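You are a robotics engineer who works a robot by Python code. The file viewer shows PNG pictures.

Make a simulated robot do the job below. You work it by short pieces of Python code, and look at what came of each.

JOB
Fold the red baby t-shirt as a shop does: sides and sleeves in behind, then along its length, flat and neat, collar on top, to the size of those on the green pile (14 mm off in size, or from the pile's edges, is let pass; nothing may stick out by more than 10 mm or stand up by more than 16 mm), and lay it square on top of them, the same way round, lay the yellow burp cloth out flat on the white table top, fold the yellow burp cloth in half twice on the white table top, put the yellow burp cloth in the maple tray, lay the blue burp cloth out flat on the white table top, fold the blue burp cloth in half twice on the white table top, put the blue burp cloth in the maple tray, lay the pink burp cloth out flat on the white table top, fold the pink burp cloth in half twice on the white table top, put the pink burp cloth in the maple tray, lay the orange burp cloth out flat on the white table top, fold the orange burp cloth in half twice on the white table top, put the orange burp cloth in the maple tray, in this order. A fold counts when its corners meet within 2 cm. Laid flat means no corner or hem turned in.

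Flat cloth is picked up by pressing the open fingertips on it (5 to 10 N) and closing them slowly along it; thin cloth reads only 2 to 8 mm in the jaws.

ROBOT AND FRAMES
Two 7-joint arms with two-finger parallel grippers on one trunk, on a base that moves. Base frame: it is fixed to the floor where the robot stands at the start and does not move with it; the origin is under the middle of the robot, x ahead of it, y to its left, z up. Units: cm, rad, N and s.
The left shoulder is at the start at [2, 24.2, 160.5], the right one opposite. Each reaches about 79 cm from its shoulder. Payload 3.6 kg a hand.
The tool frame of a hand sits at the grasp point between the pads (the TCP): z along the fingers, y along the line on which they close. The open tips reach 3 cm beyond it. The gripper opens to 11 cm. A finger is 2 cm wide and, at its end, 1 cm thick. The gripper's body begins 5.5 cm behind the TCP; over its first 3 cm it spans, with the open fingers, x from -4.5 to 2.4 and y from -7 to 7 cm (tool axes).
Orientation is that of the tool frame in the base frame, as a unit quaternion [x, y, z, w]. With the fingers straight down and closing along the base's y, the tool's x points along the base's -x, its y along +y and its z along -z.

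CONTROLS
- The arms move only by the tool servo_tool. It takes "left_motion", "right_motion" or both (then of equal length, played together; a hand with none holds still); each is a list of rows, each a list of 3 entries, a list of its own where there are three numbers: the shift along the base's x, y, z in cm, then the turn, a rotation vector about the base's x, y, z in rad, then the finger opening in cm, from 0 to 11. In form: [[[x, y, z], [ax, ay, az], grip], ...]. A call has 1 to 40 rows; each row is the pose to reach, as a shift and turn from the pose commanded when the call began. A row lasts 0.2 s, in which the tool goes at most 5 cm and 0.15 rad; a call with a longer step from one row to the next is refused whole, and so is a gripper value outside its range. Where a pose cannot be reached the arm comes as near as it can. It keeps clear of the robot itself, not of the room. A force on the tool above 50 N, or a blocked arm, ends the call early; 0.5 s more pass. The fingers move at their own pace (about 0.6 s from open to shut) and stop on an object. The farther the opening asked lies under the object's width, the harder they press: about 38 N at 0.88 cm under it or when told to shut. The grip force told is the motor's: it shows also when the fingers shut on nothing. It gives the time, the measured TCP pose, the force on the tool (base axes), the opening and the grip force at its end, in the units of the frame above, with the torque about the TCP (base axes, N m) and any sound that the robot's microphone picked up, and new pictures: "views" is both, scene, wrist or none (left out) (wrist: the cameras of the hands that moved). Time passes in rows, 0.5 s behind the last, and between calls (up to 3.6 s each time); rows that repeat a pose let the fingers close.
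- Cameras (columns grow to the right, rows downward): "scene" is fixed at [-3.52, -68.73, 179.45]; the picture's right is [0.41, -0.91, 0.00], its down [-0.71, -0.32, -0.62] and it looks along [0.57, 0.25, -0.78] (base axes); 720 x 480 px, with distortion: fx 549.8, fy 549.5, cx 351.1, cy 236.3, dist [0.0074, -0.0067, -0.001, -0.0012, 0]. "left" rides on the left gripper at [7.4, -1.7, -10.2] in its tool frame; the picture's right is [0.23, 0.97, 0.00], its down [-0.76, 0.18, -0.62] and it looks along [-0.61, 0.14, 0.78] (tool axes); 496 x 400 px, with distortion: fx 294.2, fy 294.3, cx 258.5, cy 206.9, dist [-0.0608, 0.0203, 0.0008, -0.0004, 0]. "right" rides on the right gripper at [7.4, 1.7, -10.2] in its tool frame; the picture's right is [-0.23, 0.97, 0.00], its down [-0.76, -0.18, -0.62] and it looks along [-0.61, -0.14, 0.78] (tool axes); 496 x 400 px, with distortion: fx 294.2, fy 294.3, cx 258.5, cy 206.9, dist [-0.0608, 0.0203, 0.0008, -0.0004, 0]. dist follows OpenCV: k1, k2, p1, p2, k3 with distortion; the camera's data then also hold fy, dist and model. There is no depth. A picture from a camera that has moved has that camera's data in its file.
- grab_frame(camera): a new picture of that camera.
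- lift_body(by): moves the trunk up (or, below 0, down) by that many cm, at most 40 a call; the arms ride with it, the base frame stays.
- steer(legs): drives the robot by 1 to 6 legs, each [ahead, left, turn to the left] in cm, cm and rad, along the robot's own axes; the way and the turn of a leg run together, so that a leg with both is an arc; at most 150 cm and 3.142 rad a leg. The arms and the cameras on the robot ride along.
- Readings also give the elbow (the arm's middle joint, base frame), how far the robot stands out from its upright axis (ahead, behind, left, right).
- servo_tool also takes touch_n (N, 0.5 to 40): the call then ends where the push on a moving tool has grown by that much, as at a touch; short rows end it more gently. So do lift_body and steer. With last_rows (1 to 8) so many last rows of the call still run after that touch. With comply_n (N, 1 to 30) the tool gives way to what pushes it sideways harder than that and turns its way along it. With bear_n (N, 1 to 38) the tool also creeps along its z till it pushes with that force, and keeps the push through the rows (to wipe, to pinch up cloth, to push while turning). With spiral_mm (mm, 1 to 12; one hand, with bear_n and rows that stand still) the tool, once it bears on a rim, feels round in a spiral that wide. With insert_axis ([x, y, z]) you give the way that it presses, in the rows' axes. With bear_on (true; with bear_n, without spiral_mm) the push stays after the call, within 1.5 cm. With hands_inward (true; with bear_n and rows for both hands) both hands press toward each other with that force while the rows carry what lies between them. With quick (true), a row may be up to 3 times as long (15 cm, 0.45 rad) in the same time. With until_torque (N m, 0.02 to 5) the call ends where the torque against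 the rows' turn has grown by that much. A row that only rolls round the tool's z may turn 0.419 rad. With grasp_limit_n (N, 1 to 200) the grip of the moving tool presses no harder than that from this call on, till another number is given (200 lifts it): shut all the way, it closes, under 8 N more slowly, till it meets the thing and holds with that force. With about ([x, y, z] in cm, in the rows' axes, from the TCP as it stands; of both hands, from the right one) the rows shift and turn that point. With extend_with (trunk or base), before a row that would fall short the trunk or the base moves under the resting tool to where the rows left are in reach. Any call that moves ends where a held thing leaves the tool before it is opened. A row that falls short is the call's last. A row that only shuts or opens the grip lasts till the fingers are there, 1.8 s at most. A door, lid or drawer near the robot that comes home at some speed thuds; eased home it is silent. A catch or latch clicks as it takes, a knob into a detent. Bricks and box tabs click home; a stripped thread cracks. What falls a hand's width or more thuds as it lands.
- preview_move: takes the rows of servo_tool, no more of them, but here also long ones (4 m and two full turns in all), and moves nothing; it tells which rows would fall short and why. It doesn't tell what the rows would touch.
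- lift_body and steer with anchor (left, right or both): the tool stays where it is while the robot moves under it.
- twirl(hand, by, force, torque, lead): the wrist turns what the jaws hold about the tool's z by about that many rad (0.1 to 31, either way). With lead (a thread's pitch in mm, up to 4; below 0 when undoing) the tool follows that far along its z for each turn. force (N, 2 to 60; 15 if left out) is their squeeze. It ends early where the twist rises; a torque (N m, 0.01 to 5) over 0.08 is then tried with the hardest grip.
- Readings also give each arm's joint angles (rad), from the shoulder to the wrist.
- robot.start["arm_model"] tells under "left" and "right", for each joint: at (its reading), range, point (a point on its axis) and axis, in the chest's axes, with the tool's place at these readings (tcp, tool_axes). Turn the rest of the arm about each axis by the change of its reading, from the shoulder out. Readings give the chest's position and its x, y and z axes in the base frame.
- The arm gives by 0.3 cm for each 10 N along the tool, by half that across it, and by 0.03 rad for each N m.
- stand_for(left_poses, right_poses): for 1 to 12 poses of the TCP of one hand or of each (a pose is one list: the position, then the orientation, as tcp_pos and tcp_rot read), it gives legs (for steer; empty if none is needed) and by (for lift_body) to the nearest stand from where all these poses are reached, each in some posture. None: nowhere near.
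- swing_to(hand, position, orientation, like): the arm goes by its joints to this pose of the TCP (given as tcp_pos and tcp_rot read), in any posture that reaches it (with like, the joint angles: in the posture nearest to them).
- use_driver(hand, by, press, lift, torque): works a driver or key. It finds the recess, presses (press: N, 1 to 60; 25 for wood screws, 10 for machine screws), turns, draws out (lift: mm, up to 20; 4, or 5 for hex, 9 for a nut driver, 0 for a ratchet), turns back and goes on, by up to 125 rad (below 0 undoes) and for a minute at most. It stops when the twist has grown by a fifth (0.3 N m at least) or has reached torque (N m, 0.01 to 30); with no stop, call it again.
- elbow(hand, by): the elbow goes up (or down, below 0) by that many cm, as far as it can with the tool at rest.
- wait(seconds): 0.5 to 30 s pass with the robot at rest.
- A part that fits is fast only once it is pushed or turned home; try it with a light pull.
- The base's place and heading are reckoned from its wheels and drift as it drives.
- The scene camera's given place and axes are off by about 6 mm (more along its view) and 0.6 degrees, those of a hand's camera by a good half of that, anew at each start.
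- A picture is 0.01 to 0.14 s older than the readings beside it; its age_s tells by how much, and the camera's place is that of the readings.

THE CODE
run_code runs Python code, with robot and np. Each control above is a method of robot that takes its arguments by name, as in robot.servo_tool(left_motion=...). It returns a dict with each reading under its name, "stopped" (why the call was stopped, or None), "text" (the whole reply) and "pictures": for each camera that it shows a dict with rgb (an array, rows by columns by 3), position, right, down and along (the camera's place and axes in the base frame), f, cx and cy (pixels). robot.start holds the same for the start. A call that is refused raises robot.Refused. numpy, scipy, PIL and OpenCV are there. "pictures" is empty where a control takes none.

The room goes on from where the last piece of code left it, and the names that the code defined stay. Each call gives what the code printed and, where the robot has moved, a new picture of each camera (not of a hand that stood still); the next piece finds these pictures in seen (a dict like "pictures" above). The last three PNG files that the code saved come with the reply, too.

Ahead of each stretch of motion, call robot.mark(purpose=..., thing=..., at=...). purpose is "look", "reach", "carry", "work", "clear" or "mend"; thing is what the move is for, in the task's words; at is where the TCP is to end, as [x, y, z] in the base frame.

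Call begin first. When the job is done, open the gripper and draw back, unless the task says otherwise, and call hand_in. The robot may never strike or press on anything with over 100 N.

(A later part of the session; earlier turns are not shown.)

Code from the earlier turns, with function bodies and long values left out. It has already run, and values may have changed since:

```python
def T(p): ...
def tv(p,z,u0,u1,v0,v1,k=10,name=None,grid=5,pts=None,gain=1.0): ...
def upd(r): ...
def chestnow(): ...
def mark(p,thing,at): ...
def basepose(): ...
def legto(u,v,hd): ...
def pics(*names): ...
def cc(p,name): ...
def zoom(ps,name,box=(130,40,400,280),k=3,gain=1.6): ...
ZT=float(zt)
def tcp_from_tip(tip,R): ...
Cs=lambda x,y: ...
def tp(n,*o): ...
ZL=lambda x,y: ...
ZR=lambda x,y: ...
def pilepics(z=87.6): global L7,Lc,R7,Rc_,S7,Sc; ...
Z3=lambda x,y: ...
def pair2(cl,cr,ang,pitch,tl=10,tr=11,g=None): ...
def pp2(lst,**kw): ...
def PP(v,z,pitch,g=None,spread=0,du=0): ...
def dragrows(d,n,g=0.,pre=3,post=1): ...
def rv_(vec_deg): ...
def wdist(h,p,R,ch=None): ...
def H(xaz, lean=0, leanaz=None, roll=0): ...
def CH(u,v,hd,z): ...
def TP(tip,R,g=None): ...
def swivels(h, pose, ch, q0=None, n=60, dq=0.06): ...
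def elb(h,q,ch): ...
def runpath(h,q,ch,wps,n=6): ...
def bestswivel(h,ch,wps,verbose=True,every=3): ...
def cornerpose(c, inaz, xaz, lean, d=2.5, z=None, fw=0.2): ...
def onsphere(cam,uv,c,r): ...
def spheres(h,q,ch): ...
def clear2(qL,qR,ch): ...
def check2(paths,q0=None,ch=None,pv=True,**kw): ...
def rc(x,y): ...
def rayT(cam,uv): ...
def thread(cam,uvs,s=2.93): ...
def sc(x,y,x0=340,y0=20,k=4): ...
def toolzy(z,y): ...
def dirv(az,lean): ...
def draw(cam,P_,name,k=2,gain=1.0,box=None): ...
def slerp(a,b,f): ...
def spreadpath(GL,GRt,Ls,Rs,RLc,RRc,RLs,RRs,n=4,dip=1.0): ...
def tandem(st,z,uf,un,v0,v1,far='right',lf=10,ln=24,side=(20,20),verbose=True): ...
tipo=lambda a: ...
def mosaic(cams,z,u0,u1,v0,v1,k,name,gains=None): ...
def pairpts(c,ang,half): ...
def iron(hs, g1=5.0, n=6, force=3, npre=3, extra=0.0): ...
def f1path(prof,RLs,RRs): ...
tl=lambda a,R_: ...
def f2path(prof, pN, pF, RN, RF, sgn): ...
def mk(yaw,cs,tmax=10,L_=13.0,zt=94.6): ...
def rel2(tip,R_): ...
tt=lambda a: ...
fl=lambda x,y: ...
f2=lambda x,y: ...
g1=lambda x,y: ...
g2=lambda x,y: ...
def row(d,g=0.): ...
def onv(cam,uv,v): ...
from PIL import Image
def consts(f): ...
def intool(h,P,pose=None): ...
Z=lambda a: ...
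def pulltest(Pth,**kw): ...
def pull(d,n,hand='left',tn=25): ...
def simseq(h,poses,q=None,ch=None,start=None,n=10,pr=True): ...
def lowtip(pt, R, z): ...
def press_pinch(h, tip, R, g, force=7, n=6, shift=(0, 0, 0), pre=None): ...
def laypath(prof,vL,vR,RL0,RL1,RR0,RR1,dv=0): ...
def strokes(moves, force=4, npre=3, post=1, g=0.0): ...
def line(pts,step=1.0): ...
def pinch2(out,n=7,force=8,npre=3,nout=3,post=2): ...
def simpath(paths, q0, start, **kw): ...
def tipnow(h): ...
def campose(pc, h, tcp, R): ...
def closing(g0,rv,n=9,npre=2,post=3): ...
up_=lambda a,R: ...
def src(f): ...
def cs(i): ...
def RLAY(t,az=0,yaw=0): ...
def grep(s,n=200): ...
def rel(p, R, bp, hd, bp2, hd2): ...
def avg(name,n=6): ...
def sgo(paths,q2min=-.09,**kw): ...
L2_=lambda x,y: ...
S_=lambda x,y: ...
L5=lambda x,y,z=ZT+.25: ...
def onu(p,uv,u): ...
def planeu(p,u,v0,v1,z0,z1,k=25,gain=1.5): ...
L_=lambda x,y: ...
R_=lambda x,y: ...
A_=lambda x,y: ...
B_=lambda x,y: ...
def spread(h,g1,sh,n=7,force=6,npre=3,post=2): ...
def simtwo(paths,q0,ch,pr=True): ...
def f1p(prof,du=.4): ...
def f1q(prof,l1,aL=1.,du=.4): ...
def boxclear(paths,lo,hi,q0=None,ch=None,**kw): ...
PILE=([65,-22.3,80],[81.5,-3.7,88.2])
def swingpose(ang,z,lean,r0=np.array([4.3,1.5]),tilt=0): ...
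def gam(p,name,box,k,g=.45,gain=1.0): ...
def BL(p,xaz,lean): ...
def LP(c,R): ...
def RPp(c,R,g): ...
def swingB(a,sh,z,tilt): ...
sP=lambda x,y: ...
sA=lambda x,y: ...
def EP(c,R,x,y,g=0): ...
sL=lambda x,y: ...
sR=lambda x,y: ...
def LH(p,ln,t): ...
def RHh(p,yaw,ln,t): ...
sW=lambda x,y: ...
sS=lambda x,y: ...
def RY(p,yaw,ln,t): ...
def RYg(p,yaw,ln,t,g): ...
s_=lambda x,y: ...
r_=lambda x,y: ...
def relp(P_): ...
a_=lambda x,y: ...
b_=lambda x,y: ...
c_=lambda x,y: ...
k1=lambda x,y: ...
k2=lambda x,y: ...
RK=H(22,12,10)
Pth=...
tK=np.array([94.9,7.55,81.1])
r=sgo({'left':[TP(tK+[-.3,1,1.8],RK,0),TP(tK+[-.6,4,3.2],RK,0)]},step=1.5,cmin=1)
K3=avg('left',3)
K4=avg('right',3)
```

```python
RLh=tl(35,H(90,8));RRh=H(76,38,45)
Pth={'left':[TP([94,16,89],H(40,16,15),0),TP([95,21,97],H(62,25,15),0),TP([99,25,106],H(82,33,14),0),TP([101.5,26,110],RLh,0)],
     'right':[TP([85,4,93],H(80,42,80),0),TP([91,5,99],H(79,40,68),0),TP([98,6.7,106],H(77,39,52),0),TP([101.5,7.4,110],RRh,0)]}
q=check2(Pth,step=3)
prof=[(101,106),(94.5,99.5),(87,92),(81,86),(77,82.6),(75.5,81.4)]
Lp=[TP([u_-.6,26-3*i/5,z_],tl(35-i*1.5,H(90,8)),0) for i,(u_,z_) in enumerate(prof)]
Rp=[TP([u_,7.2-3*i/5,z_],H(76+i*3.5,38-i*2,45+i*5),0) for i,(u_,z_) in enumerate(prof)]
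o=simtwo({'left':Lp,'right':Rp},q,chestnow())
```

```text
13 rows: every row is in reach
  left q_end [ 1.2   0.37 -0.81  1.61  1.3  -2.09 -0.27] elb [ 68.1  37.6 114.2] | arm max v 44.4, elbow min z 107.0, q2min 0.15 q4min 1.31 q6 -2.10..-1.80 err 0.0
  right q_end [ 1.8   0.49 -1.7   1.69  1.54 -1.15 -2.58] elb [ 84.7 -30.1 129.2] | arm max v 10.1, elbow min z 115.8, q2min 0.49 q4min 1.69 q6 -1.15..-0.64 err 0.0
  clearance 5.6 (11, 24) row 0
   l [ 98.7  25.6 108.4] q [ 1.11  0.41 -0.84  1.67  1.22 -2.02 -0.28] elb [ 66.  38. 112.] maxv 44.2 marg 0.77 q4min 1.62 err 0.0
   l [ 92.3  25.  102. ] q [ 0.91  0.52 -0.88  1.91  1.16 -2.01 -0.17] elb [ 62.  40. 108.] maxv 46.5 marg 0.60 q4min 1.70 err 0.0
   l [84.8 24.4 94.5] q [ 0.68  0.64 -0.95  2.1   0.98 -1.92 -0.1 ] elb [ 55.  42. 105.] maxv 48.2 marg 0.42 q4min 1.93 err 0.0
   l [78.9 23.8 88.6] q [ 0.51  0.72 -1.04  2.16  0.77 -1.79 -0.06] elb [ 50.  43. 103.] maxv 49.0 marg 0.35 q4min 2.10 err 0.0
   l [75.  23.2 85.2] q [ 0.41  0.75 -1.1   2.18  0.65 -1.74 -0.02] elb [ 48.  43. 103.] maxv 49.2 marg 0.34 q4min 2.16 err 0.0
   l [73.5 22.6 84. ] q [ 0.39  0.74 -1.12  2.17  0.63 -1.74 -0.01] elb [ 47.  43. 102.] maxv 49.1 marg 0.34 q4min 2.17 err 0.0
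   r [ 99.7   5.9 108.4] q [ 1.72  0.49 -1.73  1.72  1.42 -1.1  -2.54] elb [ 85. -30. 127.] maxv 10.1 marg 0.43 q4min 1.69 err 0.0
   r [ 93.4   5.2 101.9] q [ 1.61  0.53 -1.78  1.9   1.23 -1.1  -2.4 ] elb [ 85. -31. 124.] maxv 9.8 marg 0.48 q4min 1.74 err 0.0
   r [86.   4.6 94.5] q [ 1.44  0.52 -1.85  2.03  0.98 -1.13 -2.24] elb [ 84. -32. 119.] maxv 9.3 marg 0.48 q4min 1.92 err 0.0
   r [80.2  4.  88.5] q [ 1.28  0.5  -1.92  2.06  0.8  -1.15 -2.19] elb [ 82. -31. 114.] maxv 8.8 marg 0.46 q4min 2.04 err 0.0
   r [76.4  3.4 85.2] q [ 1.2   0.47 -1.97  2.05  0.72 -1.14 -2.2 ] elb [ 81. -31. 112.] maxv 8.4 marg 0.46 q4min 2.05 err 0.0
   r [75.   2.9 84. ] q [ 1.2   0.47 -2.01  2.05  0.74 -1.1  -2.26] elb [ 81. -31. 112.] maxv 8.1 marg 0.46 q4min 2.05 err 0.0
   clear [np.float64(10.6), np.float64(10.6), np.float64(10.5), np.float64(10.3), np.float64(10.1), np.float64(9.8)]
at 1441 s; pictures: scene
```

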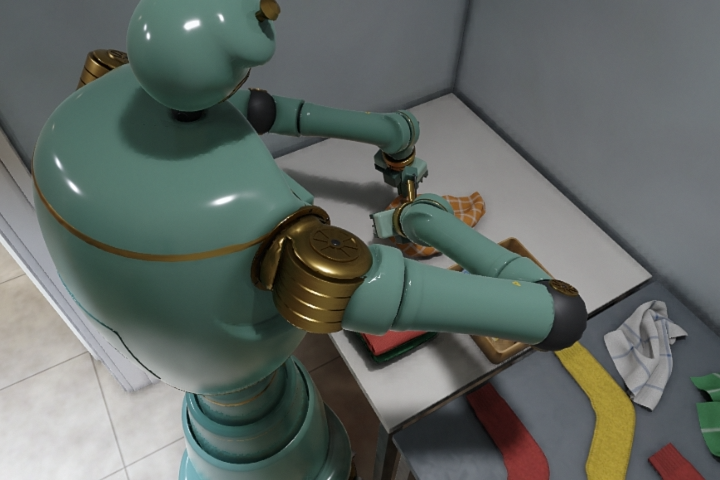

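```python
ch=chestnow();bp,hd=basepose();b2=(39.6,-4.4,13.);c2=CH(*b2,125.8)
RLh=tl(35,H(90,20))
hangL=TP([101,26,110],RLh,0);hangR=TP([101,7.4,110],RRh,0)
Pth={'left':[TP([94.5,16,89],H(42,17,22),0),TP([97,20.5,97],H(64,27,25),0),TP([102,25,106],H(82,36,26),0),relp(hangL)],
     'right':[TP([85.5,4,93],H(80,42,80),0),TP([93,5,99],H(79,40,68),0),TP([101,7,106],H(77,39,52),0),relp(hangR)]}
print(Pth['left'][-1][0])
q=check2(Pth,step=3,pv=False)
Lp=[TP([u_-.6,26-3*i/5,z_],tl(35-i*1.5,H(90,20)),0) for i,(u_,z_) in enumerate(prof)]
for q_ in swivels('left',Pth['left'][-1],ch,q0=q['left'])[::1]:
    sp=spheres('left',q_,ch)
    if q_[1]>-.15 and q_[1]<.35 and sp[4,2]<118:
        print(q_.round(2),sp[4,:3].round(1),(sp[:,1]+sp[:,3]).max().round(1))
        simseq('left',Lp[1::2],q=q_,ch=c2)
```

```text
[103.5   26.68 112.31]
  left q_end [ 1.27  0.25 -0.88  1.38  1.1  -2.11 -0.29] elb [ 70.5  34.1 115.7] | arm max v 41.5, elbow min z 107.0, q2min 0.15 q4min 1.30 q6 -2.13..-1.79 err 0.0
  right q_end [ 1.79  0.4  -1.71  1.49  1.6  -1.09 -2.73] elb [ 85.  -27.4 129.2] | arm max v 11.8, elbow min z 115.8, q2min 0.40 q4min 1.49 q6 -1.09..-0.64 err 0.0
  clearance 5.5 (11, 24) row 0
[ 1.31  0.28 -0.96  1.38  1.15 -2.07 -0.26] [ 70.5  35.  116.8] 41.0
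   l [ 92.3  24.4 101.9] q [ 1.06  0.42 -1.03  1.67  1.07 -2.06 -0.1 ] elb [ 61.  36. 110.] maxv 42.2 marg 0.70 q4min 1.42 err 0.0
   l [79.  23.2 88.4] q [ 0.71  0.61 -1.2   1.97  0.82 -1.99  0.11] elb [ 52.  39. 104.] maxv 45.2 marg 0.54 q4min 1.72 err 0.0
   l [73.6 22.  83.9] q [ 0.6   0.63 -1.27  2.    0.74 -1.98  0.18] elb [ 49.  39. 103.] maxv 45.2 marg 0.51 q4min 1.98 err 0.0
[ 1.27  0.25 -0.88  1.38  1.1  -2.11 -0.29] [ 70.5  34.1 115.7] 40.1
   l [ 92.3  24.4 101.9] q [ 1.    0.39 -0.95  1.67  1.03 -2.1  -0.15] elb [ 61.  35. 109.] maxv 41.2 marg 0.66 q4min 1.42 err 0.0
   l [79.  23.2 88.4] q [ 0.64  0.58 -1.11  1.97  0.78 -2.01  0.05] elb [ 51.  38. 103.] maxv 44.3 marg 0.54 q4min 1.72 err 0.0
   l [73.6 22.  83.9] q [ 0.52  0.61 -1.18  2.    0.7  -1.99  0.11] elb [ 48.  38. 101.] maxv 44.3 marg 0.51 q4min 1.98 err 0.0
[ 1.23  0.21 -0.8   1.38  1.05 -2.14 -0.33] [ 70.5  33.1 114.6] 39.1
   l [ 92.3  24.4 101.9] q [ 0.94  0.35 -0.86  1.67  0.98 -2.13 -0.2 ] elb [ 60.  34. 107.] maxv 40.0 marg 0.63 q4min 1.42 err 0.0
   l [79.  23.2 88.4] q [ 0.57  0.55 -1.02  1.97  0.74 -2.02 -0.02] elb [ 50.  37. 102.] maxv 43.2 marg 0.54 q4min 1.72 err 0.0
   l [73.6 22.  83.9] q [ 0.45  0.58 -1.09  2.    0.65 -1.99  0.04] elb [ 46.  37. 100.] maxv 43.3 marg 0.51 q4min 1.98 err 0.0
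[ 1.19  0.17 -0.72  1.38  0.99 -2.16 -0.37] [ 70.4  32.  113.6] 38.0
   l [ 92.3  24.4 101.9] q [ 0.89  0.3  -0.78  1.67  0.92 -2.15 -0.26] elb [ 60.  33. 106.] maxv 38.7 marg 0.59 q4min 1.42 err 0.0
   l [79.  23.2 88.4] q [ 0.5   0.51 -0.94  1.97  0.7  -2.02 -0.09] elb [ 49.  36. 100.] maxv 42.0 marg 0.54 q4min 1.72 err 0.0
   l [73.6 22.  83.9] q [ 0.38  0.55 -1.01  2.    0.61 -1.99 -0.03] elb [45. 36. 99.] maxv 42.1 marg 0.51 q4min 1.98 err 0.0
[ 1.16  0.13 -0.65  1.38  0.92 -2.18 -0.42] [ 70.4  30.9 112.7] 36.9
   l [ 92.3  24.4 101.9] q [ 0.85  0.26 -0.71  1.67  0.86 -2.16 -0.32] elb [ 60.  31. 105.] maxv 37.3 marg 0.55 q4min 1.42 err 0.0
   l [79.  23.2 88.4] q [ 0.44  0.47 -0.86  1.97  0.65 -2.02 -0.17] elb [48. 35. 99.] maxv 40.7 marg 0.54 q4min 1.72 err 0.0
   l [73.6 22.  83.9] q [ 0.32  0.51 -0.93  2.    0.56 -1.98 -0.1 ] elb [44. 35. 98.] maxv 40.9 marg 0.51 q4min 1.98 err 0.0
[ 1.13  0.09 -0.58  1.38  0.86 -2.19 -0.47] [ 70.4  29.7 112. ] 35.7
   l [ 92.3  24.4 101.9] q [ 0.81  0.21 -0.64  1.67  0.8  -2.17 -0.38] elb [ 59.  30. 104.] maxv 35.9 marg 0.50 q4min 1.42 err 0.0
   l [79.  23.2 88.4] q [ 0.39  0.42 -0.79  1.97  0.6  -2.01 -0.24] elb [47. 33. 98.] maxv 39.2 marg 0.54 q4min 1.72 err 0.0
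   l [73.6 22.  83.9] q [ 0.26  0.47 -0.86  2.    0.51 -1.97 -0.18] elb [43. 34. 98.] maxv 39.6 marg 0.51 q4min 1.98 err 0.0
[ 1.1   0.05 -0.51  1.38  0.79 -2.19 -0.52] [ 70.4  28.5 111.3] 34.5
   l [ 92.3  24.4 101.9] q [ 0.77  0.16 -0.57  1.67  0.73 -2.17 -0.45] elb [ 59.  28. 103.] maxv 34.4 marg 0.46 q4min 1.42 err 0.0
   l [79.  23.2 88.4] q [ 0.34  0.37 -0.72  1.97  0.54 -2.   -0.32] elb [46. 32. 97.] maxv 37.7 marg 0.54 q4min 1.72 err 0.0
   l [73.6 22.  83.9] q [ 0.21  0.42 -0.79  2.    0.46 -1.95 -0.26] elb [42. 32. 97.] maxv 38.1 marg 0.51 q4min 1.98 err 0.0
[ 1.08  0.   -0.45  1.38  0.72 -2.19 -0.57] [ 70.3  27.3 110.8] 33.3
   l [ 92.3  24.4 101.9] q [ 0.74  0.11 -0.51  1.67  0.67 -2.17 -0.51] elb [ 59.  27. 102.] maxv 32.9 marg 0.41 q4min 1.42 err 0.0
   l [79.  23.2 88.4] q [ 0.29  0.32 -0.65  1.97  0.49 -1.99 -0.39] elb [45. 30. 97.] maxv 36.1 marg 0.53 q4min 1.72 err 0.0
   l [73.6 22.  83.9] q [ 0.16  0.37 -0.72  2.    0.41 -1.93 -0.34] elb [41. 31. 96.] maxv 36.6 marg 0.51 q4min 1.98 err 0.0
[ 1.06 -0.04 -0.39  1.38  0.65 -2.19 -0.63] [ 70.3  26.1 110.3] 33.0
   l [ 92.3  24.4 101.9] q [ 0.72  0.06 -0.45  1.67  0.6  -2.15 -0.58] elb [ 59.  25. 102.] maxv 31.4 marg 0.37 q4min 1.42 err 0.0
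   l [79.  23.2 88.4] q [ 0.25  0.27 -0.59  1.97  0.44 -1.97 -0.47] elb [45. 28. 96.] maxv 34.5 marg 0.47 q4min 1.72 err 0.0
   l [73.6 22.  83.9] q [ 0.11  0.32 -0.66  2.    0.36 -1.91 -0.42] elb [40. 29. 96.] maxv 35.0 marg 0.51 q4min 1.98 err 0.0
[ 1.04 -0.08 -0.33  1.38  0.57 -2.17 -0.68] [ 70.2  24.9 110. ] 33.0
   l [ 92.3  24.4 101.9] q [ 0.69  0.01 -0.4   1.67  0.53 -2.14 -0.65] elb [ 59.  24. 102.] maxv 31.1 marg 0.33 q4min 1.42 err 0.0
   l [79.  23.2 88.4] q [ 0.22  0.21 -0.54  1.97  0.38 -1.95 -0.55] elb [44. 27. 95.] maxv 32.8 marg 0.42 q4min 1.72 err 0.0
   l [73.6 22.  83.9] q [ 0.07  0.27 -0.6   2.    0.3  -1.88 -0.5 ] elb [39. 27. 95.] maxv 33.3 marg 0.51 q4min 1.98 err 0.0
[ 1.03 -0.12 -0.27  1.38  0.5  -2.16 -0.74] [ 70.2  23.7 109.8] 33.0
   l [ 92.3  24.4 101.9] q [ 0.67 -0.04 -0.35  1.67  0.46 -2.12 -0.72] elb [ 58.  22. 101.] maxv 31.1 marg 0.28 q4min 1.42 err 0.0
   l [79.  23.2 88.4] q [ 0.19  0.16 -0.48  1.97  0.33 -1.92 -0.63] elb [44. 25. 95.] maxv 31.0 marg 0.37 q4min 1.72 err 0.0
   l [73.6 22.  83.9] q [ 0.04  0.22 -0.54  2.    0.25 -1.85 -0.58] elb [39. 26. 95.] maxv 31.6 marg 0.51 q4min 1.98 err 0.0
at 1441 s; pictures: none, as the robot has not moved
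```

```python
hangL=TP([101,25,110],RLh,0);hangR=TP([101,6.4,110],RRh,0)
Pth={'left':[TP([94.5,15.5,89],H(42,17,22),0),TP([97,19.5,97],H(64,27,25),0),TP([102,24,106],H(82,36,26),0),relp(hangL)],
     'right':[TP([85.5,4,93],H(80,42,80),0),TP([93,4.5,99],H(79,40,68),0),TP([101,6,106],H(77,39,52),0),relp(hangR)]}
mark('work','orange burp cloth',[103.5,25.7,112.3])
r=sgo(Pth,step=2.6,cmin=1)
pS=pics('scene')[0];pL=pics('left')[0];pR=pics('right')[0]
gam(pS,'a.png',(340,20,580,260),4,g=.7);zoom([pL,pR],'b.png',box=(60,0,460,280),k=2,gain=1.4)
```

```text
t=1444.3 stopped: None
  > stops so far: 4, the hardest at 51 N
  left [103.24  25.67 112.25] z [ 0.54  0.34 -0.77] F [-0.16 -0.62 -0.9 ] op 0.15 38.4 elb [ 70.58  33.68 115.29] q [ 1.26  0.23 -0.87  1.4   1.1  -2.14 -0.27]
  right [103.71   6.67 112.11] z [ 0.44  0.44 -0.78] F [-0.14  0.52 -1.1 ] op 0.2 38.8 elb [ 84.93 -28.54 128.82] q [ 1.78  0.43 -1.7   1.52  1.59 -1.09 -2.73]
at 1446 s; pictures: scene, right, left, a.png, b.png
```

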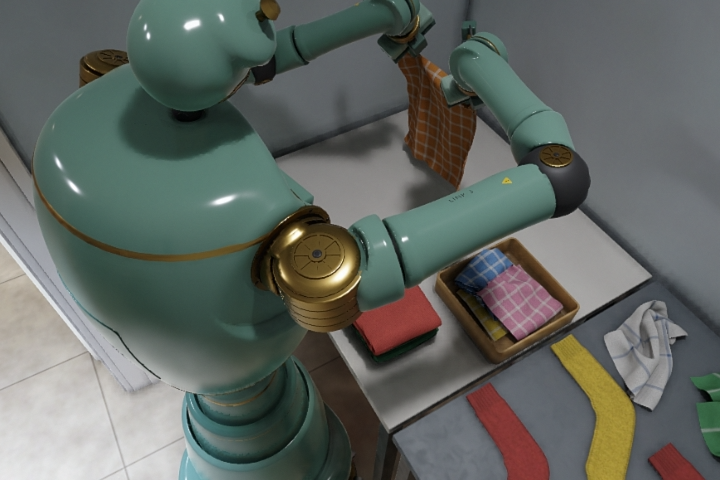

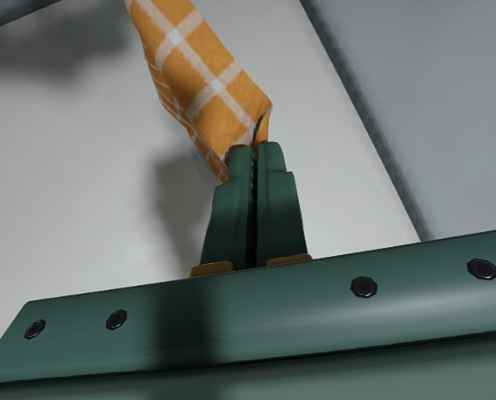

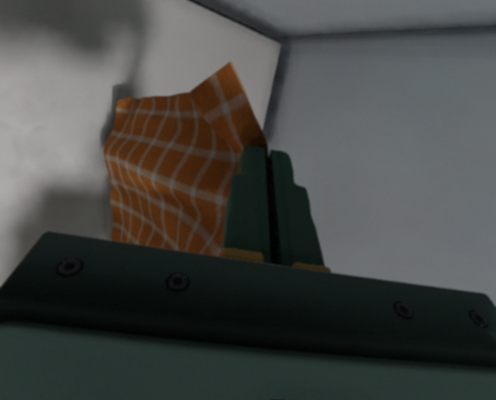

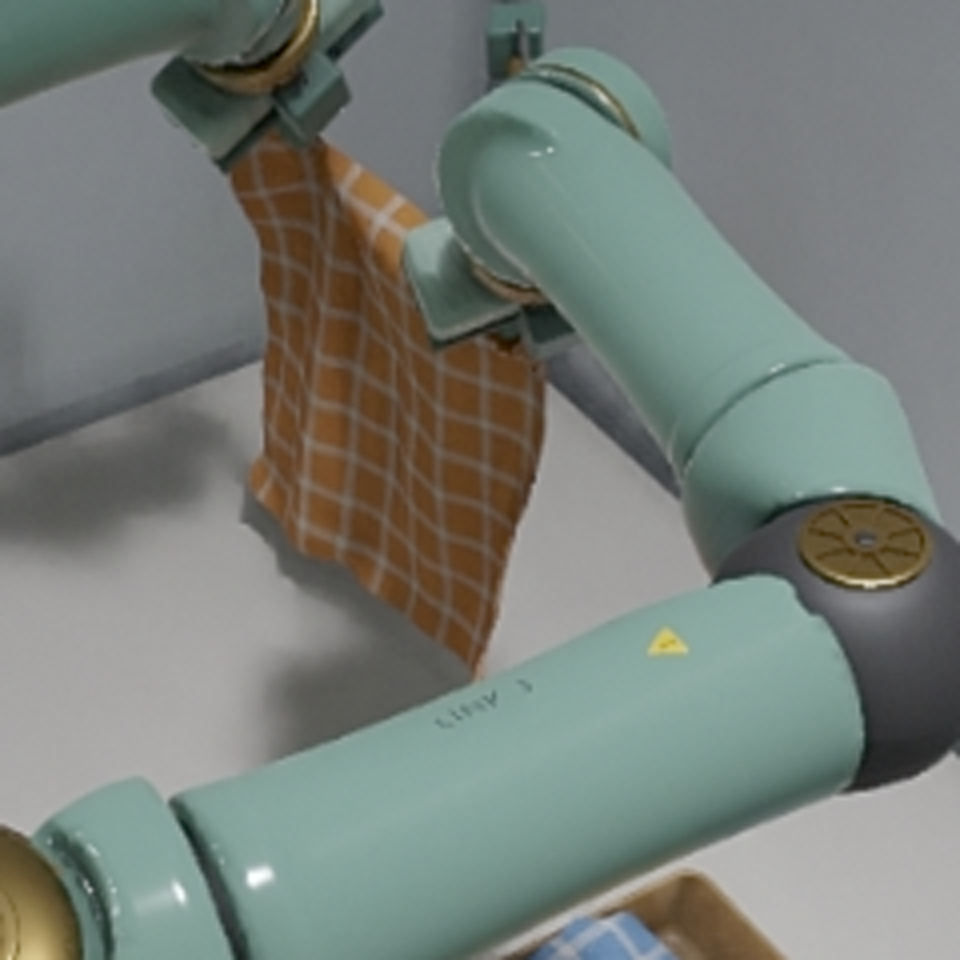

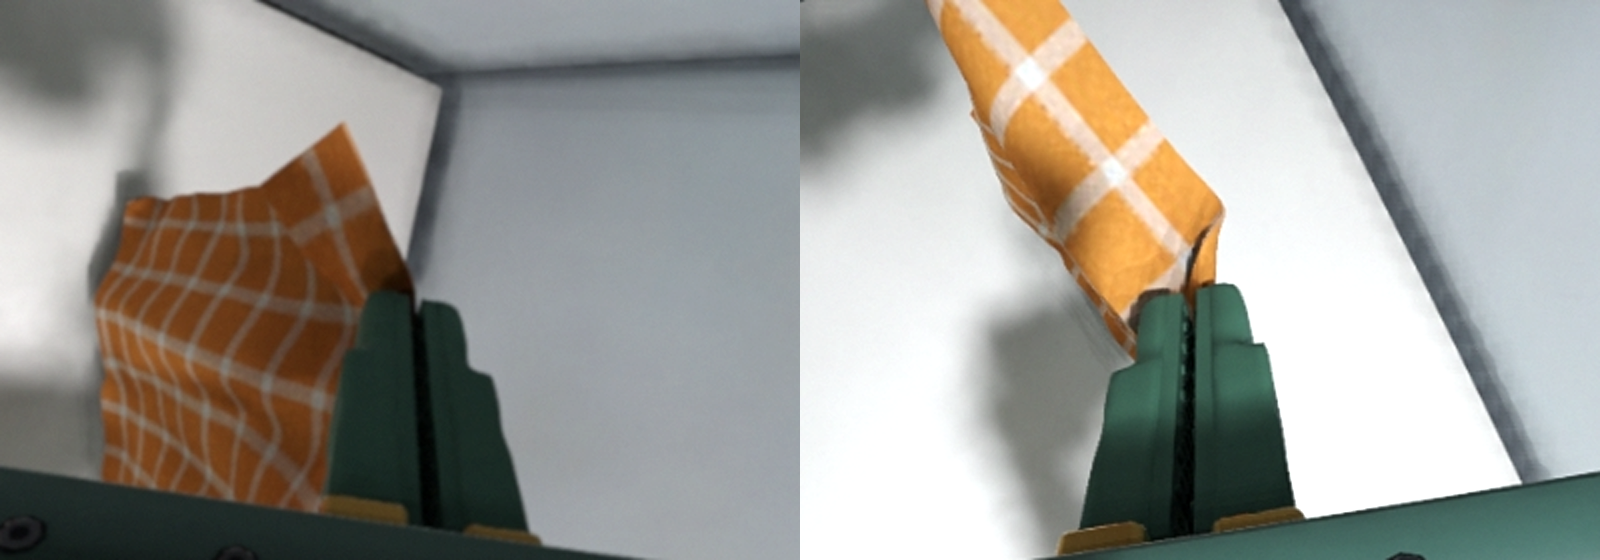

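```python
r=upd(robot.elbow(hand='left',by=-4));print(T(r['left_elbow']),r['left_joint angles'])
r=upd(robot.steer(legs=[legto(*b2)]));print(r['stopped'],basepose(),tipnow('left'),tipnow('right'))
r=robot.wait(seconds=.5)
pS=pics('scene')[0];pL=pics('left')[0];pR=pics('right')[0]
gam(pS,'a.png',(340,20,580,260),4,g=.7);zoom([pL,pR],'b.png',box=(60,0,460,280),k=2,gain=1.4)
```

```text
[ 70.33  28.44 110.96] [1.107, 0.047, -0.543, 1.398, 0.826, -2.231, -0.469]
None (array([39.44, -4.39]), np.float64(13.016026179149335)) [100.88  24.91 109.99] [101.24   6.29 109.8 ]
at 1452 s; pictures: scene, right, left, a.png, b.png
```

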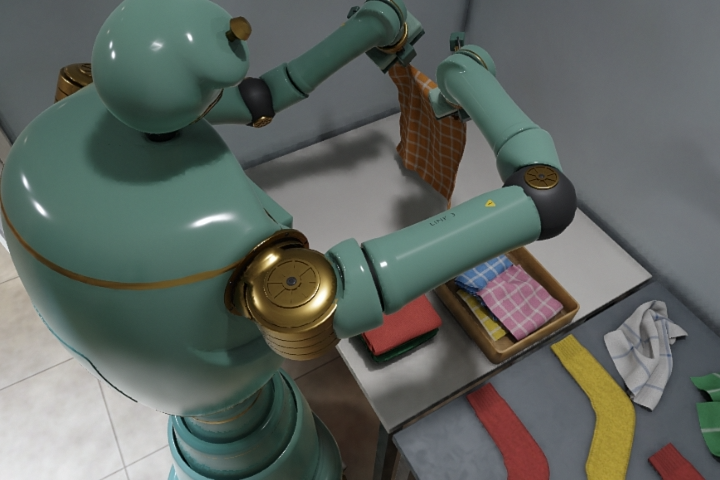

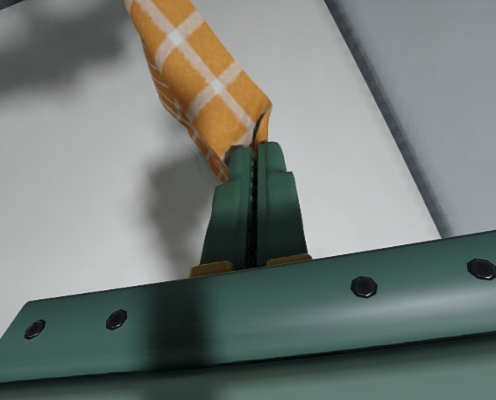

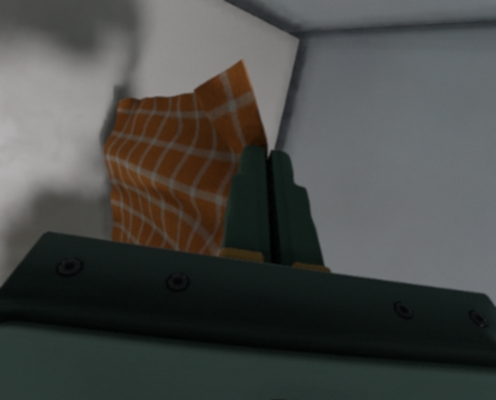

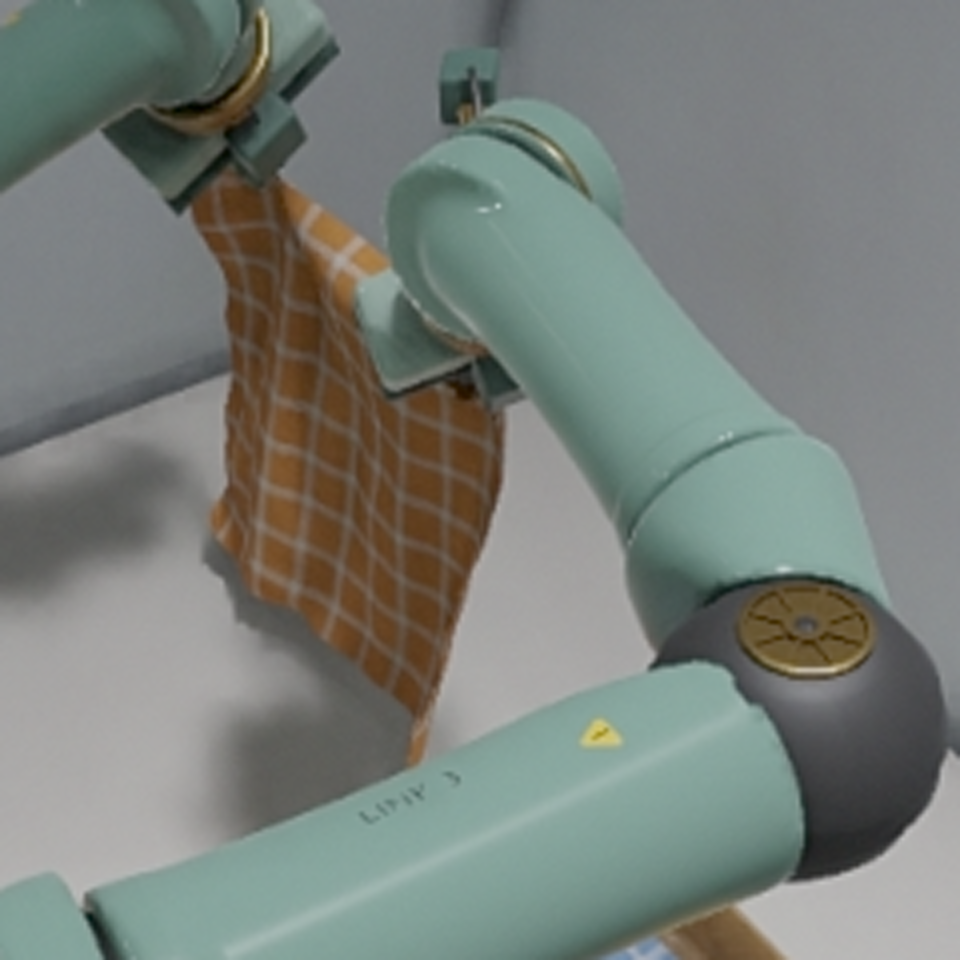

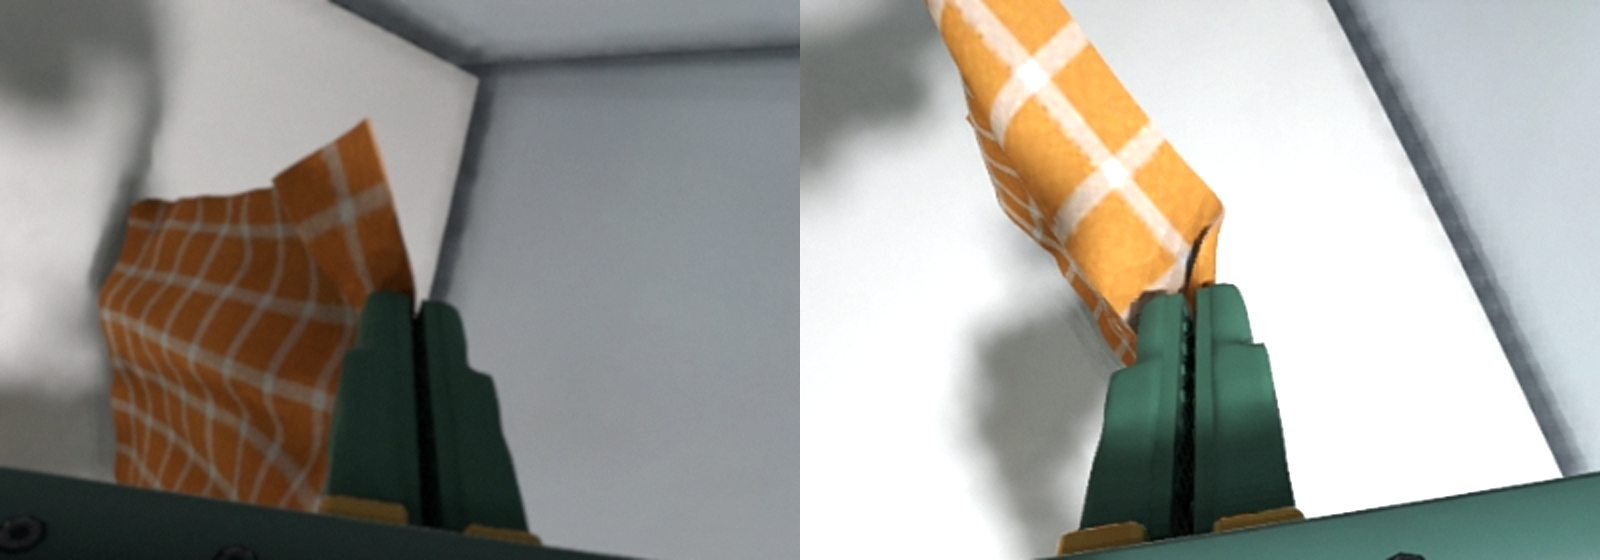

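```python
prof=[(99.5,107.6),(96,105),(91,100.4),(85.5,94.3),(80,88.2),(75.5,84),(73.2,82.6)]
n=len(prof)-1
Lp=[TP([u_-.5*i/n,24.9-1.6*i/n,z_],tl(35+i*.8,H(90,20-i*1.2)),0) for i,(u_,z_) in enumerate(prof)]
Rp=[TP([u_+.3,6.2-1.6*i/n,z_],H(76+i*3.5,38-i*1.5,45+i*4),0) for i,(u_,z_) in enumerate(prof)]
Pth={'left':Lp,'right':Rp}
q=check2(Pth,step=2.4);print(boxclear(Pth,*PILE))
```

```text
19 rows: every row is in reach
  left q_end [ 0.09  0.66 -0.85  2.18  0.23 -1.6  -0.19] elb [37.5 37.9 99.4] | arm max v 43.9, elbow min z 98.1, q2min 0.06 q4min 1.42 q6 -2.29..-1.60 err 0.0
  right q_end [ 1.25  0.42 -1.98  2.    0.8  -1.08 -2.34] elb [ 78.4 -30.8 112.6] | arm max v 8.9, elbow min z 112.6, q2min 0.42 q4min 1.54 q6 -1.09..-1.05 err 0.0
  clearance 6.6 (11, 24) row 1
{'left': (19.9, 11, 15), 'right': (-0.6, 11, 13)}
at 1455 s; pictures: scene
```

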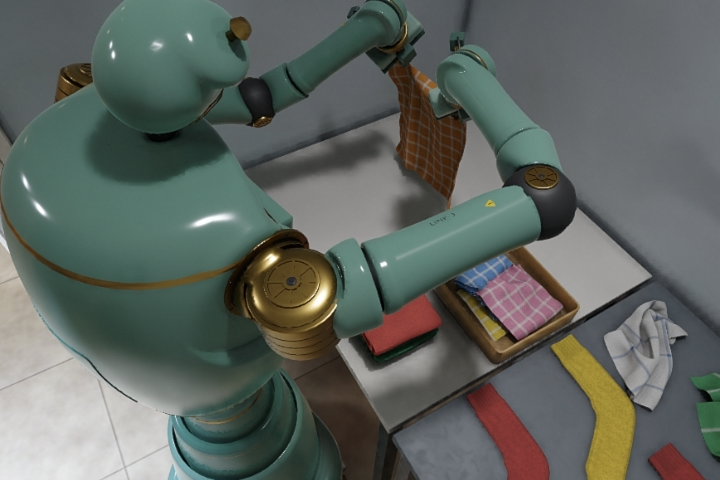

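```python
Lp=[TP([u_-.5*i/n,24.9-.9*i/n,z_],tl(35-i*.5,H(90,20)),0) for i,(u_,z_) in enumerate(prof)]
Rp=[TP([u_+.3,6.2-.9*i/n,z_],H(76+i*3.5,38-i*3,45+i*1),0) for i,(u_,z_) in enumerate(prof)]
Pth={'left':Lp,'right':Rp}
q=check2(Pth,step=2.4);print(boxclear(Pth,*PILE))
o=simtwo({'left':[TP([71.5,24,81.2],tl(32,H(90,20)))],'right':[TP([72.5,5.3,80.8],H(97,20,51))]},q,chestnow())
```

```text
19 rows: every row is in reach
  left q_end [ 0.15  0.54 -0.84  2.14  0.4  -1.92 -0.16] elb [39.9 35.3 97.9] | arm max v 41.3, elbow min z 97.5, q2min 0.06 q4min 1.42 q6 -2.35..-1.92 err 0.0
  right q_end [ 1.37  0.23 -2.06  1.93  1.07 -1.28 -2.23] elb [ 79.7 -24.5 115.3] | arm max v 12.0, elbow min z 115.3, q2min 0.23 q4min 1.54 q6 -1.28..-1.08 err 0.0
  clearance 4.1 (12, 24) row 18
{'left': (18.8, 11, 12), 'right': (1.8, 11, 13)}
   l [70.  23.  83.6] q [ 0.13  0.57 -0.87  2.13  0.35 -1.87 -0.14] elb [39. 36. 98.] maxv 41.7 marg 0.38 q4min 2.13 err 0.0
   r [71.9  4.5 83.6] q [ 1.32  0.21 -2.07  1.9   1.01 -1.28 -2.2 ] elb [ 79. -24. 114.] maxv 12.0 marg 0.49 q4min 1.90 err 0.0
   clear [np.float64(4.2)]
at 1455 s; pictures: scene
```

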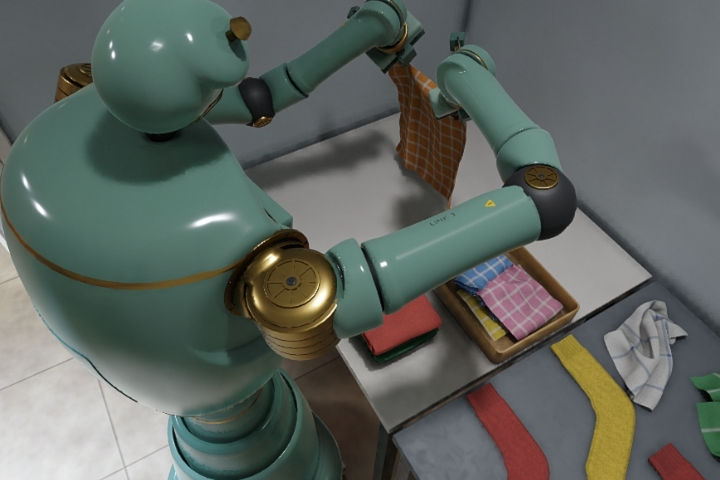

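```python
mark('work','orange burp cloth',[72,14,84])
r=sgo({'left':Lp[:4],'right':Rp[:4]},step=2.2,cmin=2)
pS=avg('scene',2);pL=avg('left',3);pR=avg('right',2)
gam(pS,'a.png',(330,60,550,280),4,g=.7)
mosaic([cc(pL,'left'),cc(pR,'right')],ZT+.2,80,110,-2,34,20,'m.png',gains=[1.7,1.2])
```

```text
t=1457.7 stopped: None
  > stops so far: 4, the hardest at 51 N
  left [83.75 23.42 96.68] z [ 0.52  0.34 -0.78] F [ 0.42 -0.06 -0.9 ] op 0.15 38.2 elb [51.97 30.71 98.34] q [ 0.5   0.28 -0.63  2.    0.71 -2.23 -0.3 ]
  right [84.66  4.51 96.93] z [ 0.32  0.36 -0.87] F [-0.74 -0.17 -0.5 ] op 0.2 37.9 elb [ 81.11 -29.93 122.57] q [ 1.59  0.41 -1.88  1.92  1.23 -1.19 -2.35]
at 1458 s; pictures: scene, right, left, a.png, m.png
```

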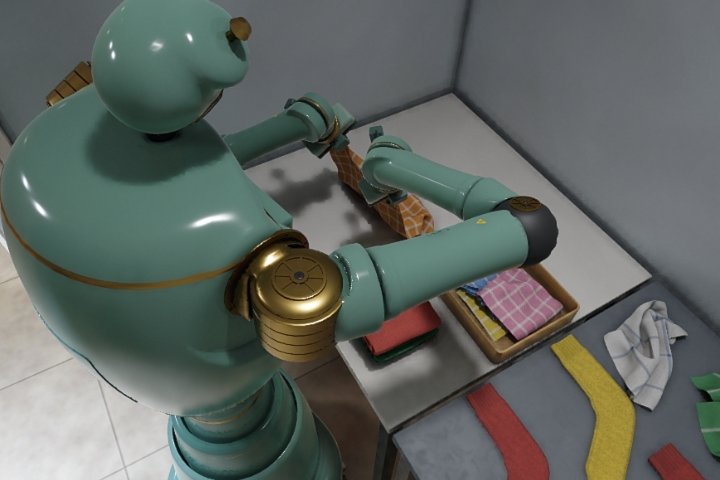

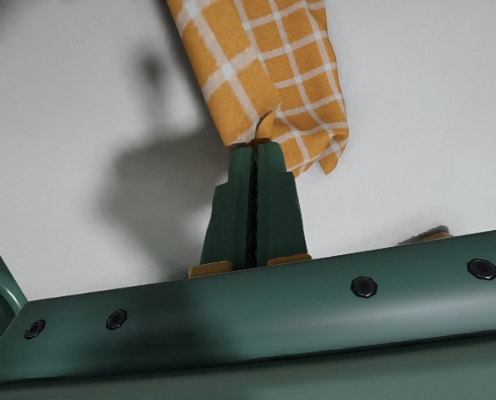

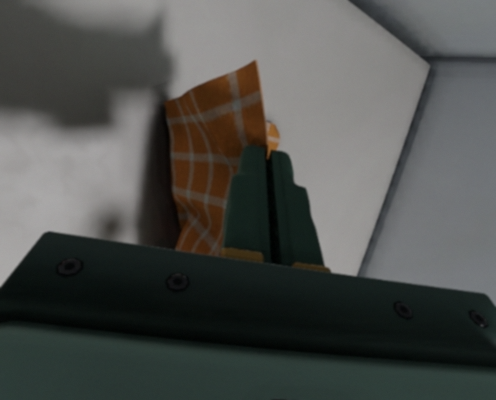

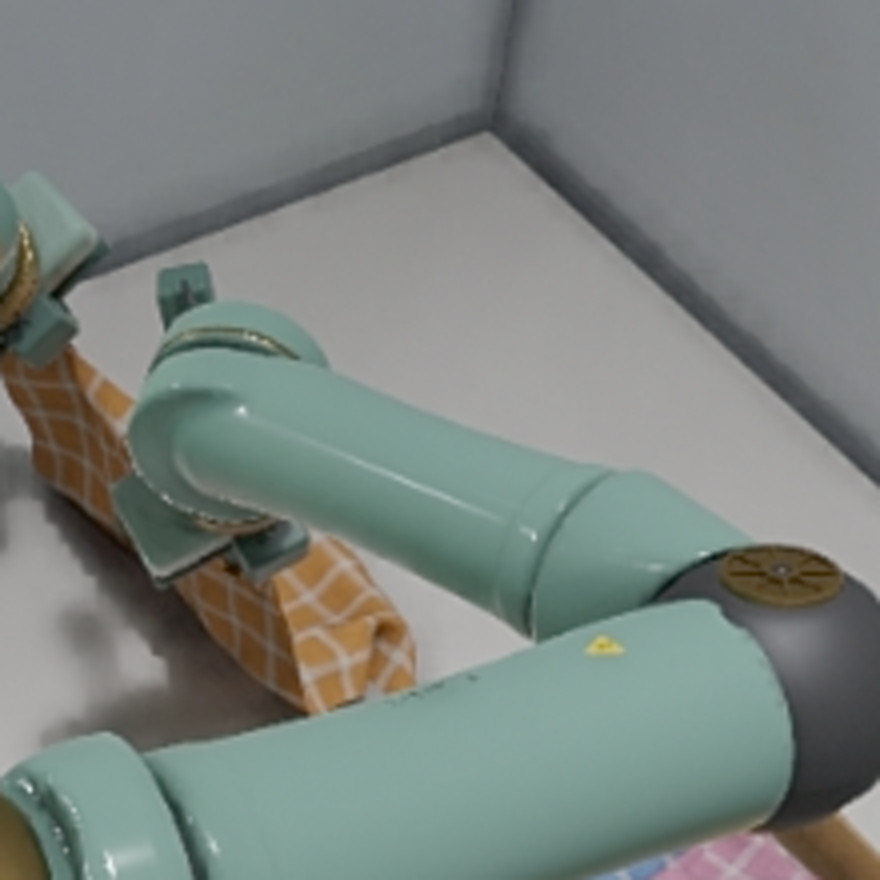

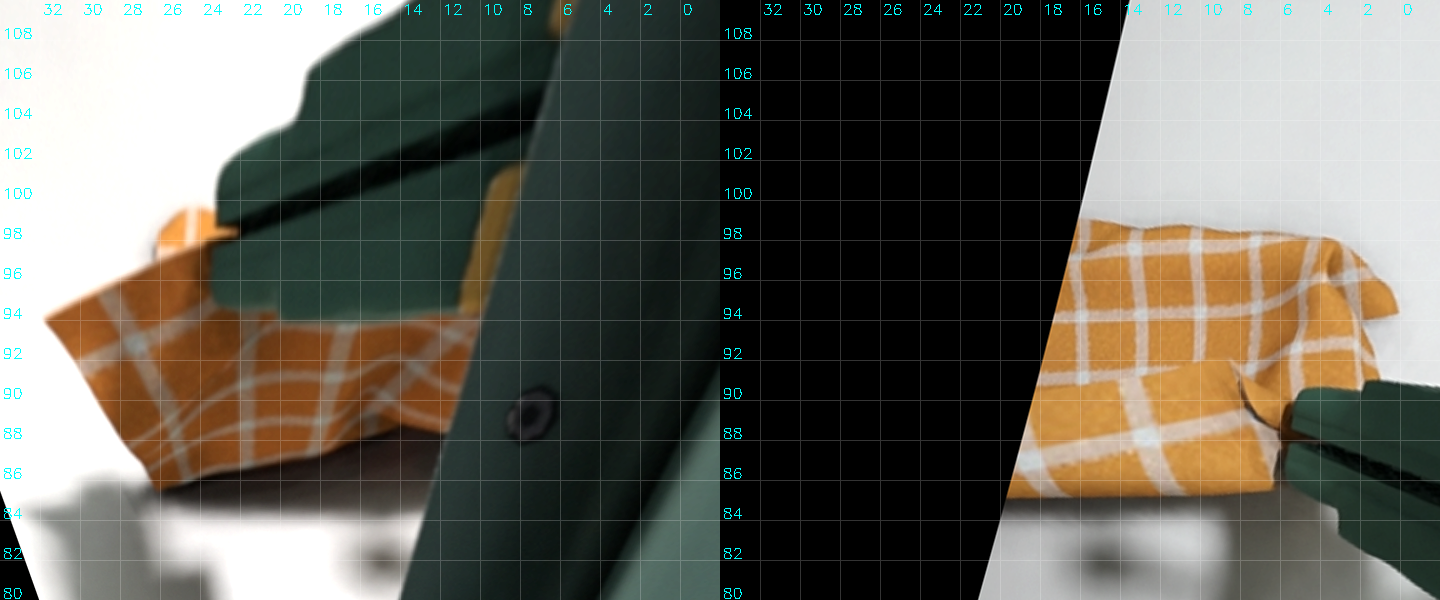

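```python
prof=[(80,89.5),(75,85.5),(71,83.3),(69.3,82.6)]
Lp=[TP([u_-.4,24.3,z_],tl(30-i*1.5,H(90,20)),0) for i,(u_,z_) in enumerate(prof)]
Rp=[TP([u_+.3,5.6,z_],H(90+i*3,26-i*2.3,49+i*2),0) for i,(u_,z_) in enumerate(prof)]
Pth={'left':Lp,'right':Rp}
q=check2(Pth,step=2.2);print(boxclear(Pth,*PILE))
```

```text
12 rows: every row is in reach
  left q_end [ 0.07  0.54 -0.78  2.22  0.52 -2.07 -0.17] elb [37.7 34.9 97.7] | arm max v 40.9, elbow min z 97.0, q2min 0.29 q4min 2.01 q6 -2.24..-2.06 err 0.0
  right q_end [ 1.34  0.19 -2.06  1.99  1.06 -1.35 -2.16] elb [ 79.2 -23.3 114.3] | arm max v 12.3, elbow min z 114.3, q2min 0.19 q4min 1.93 q6 -1.35..-1.19 err 0.0
  clearance 3.1 (12, 24) row 11
{'left': (19.6, 7, 12), 'right': (2.3, 6, 13)}
at 1458 s; pictures: scene
```

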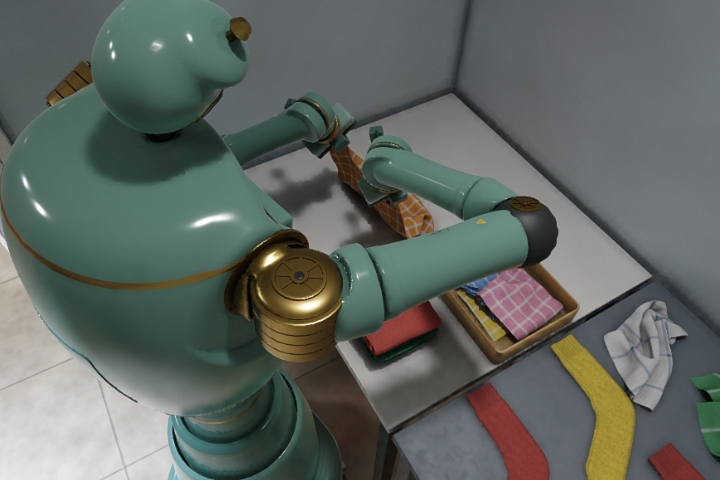

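```python
r=sgo(Pth,step=2.2,cmin=2)
pS=avg('scene',3);pL=avg('left',3);pR=avg('right',2)
gam(pS,'a.png',(280,100,500,300),4,g=.7)
mosaic([cc(pL,'left'),cc(pR,'right'),cc(pS,'scene')],ZT+.2,64,102,-2,34,16,'m.png',gains=[1.7,1.2,1.3])
zoom([pL,pR],'b.png',box=(96,0,496,280),k=2,gain=1.4)
```

```text
t=1460.8 stopped: None
  > stops so far: 4, the hardest at 51 N
  left [67.68 23.25 85.48] z [ 0.4   0.35 -0.85] F [-1.16 -0.61  0.3 ] op 0.15 37.8 elb [37.59 34.38 97.56] q [ 0.07  0.54 -0.78  2.22  0.52 -2.09 -0.16]
  right [68.99  5.03 85.63] z [ 0.19  0.26 -0.95] F [-0.22 -0.04 -0.4 ] op 0.2 38.5 elb [ 79.27 -23.05 114.64] q [ 1.35  0.18 -2.07  1.98  1.07 -1.35 -2.15]
at 1461 s; pictures: scene, right, left, a.png, m.png, b.png
```

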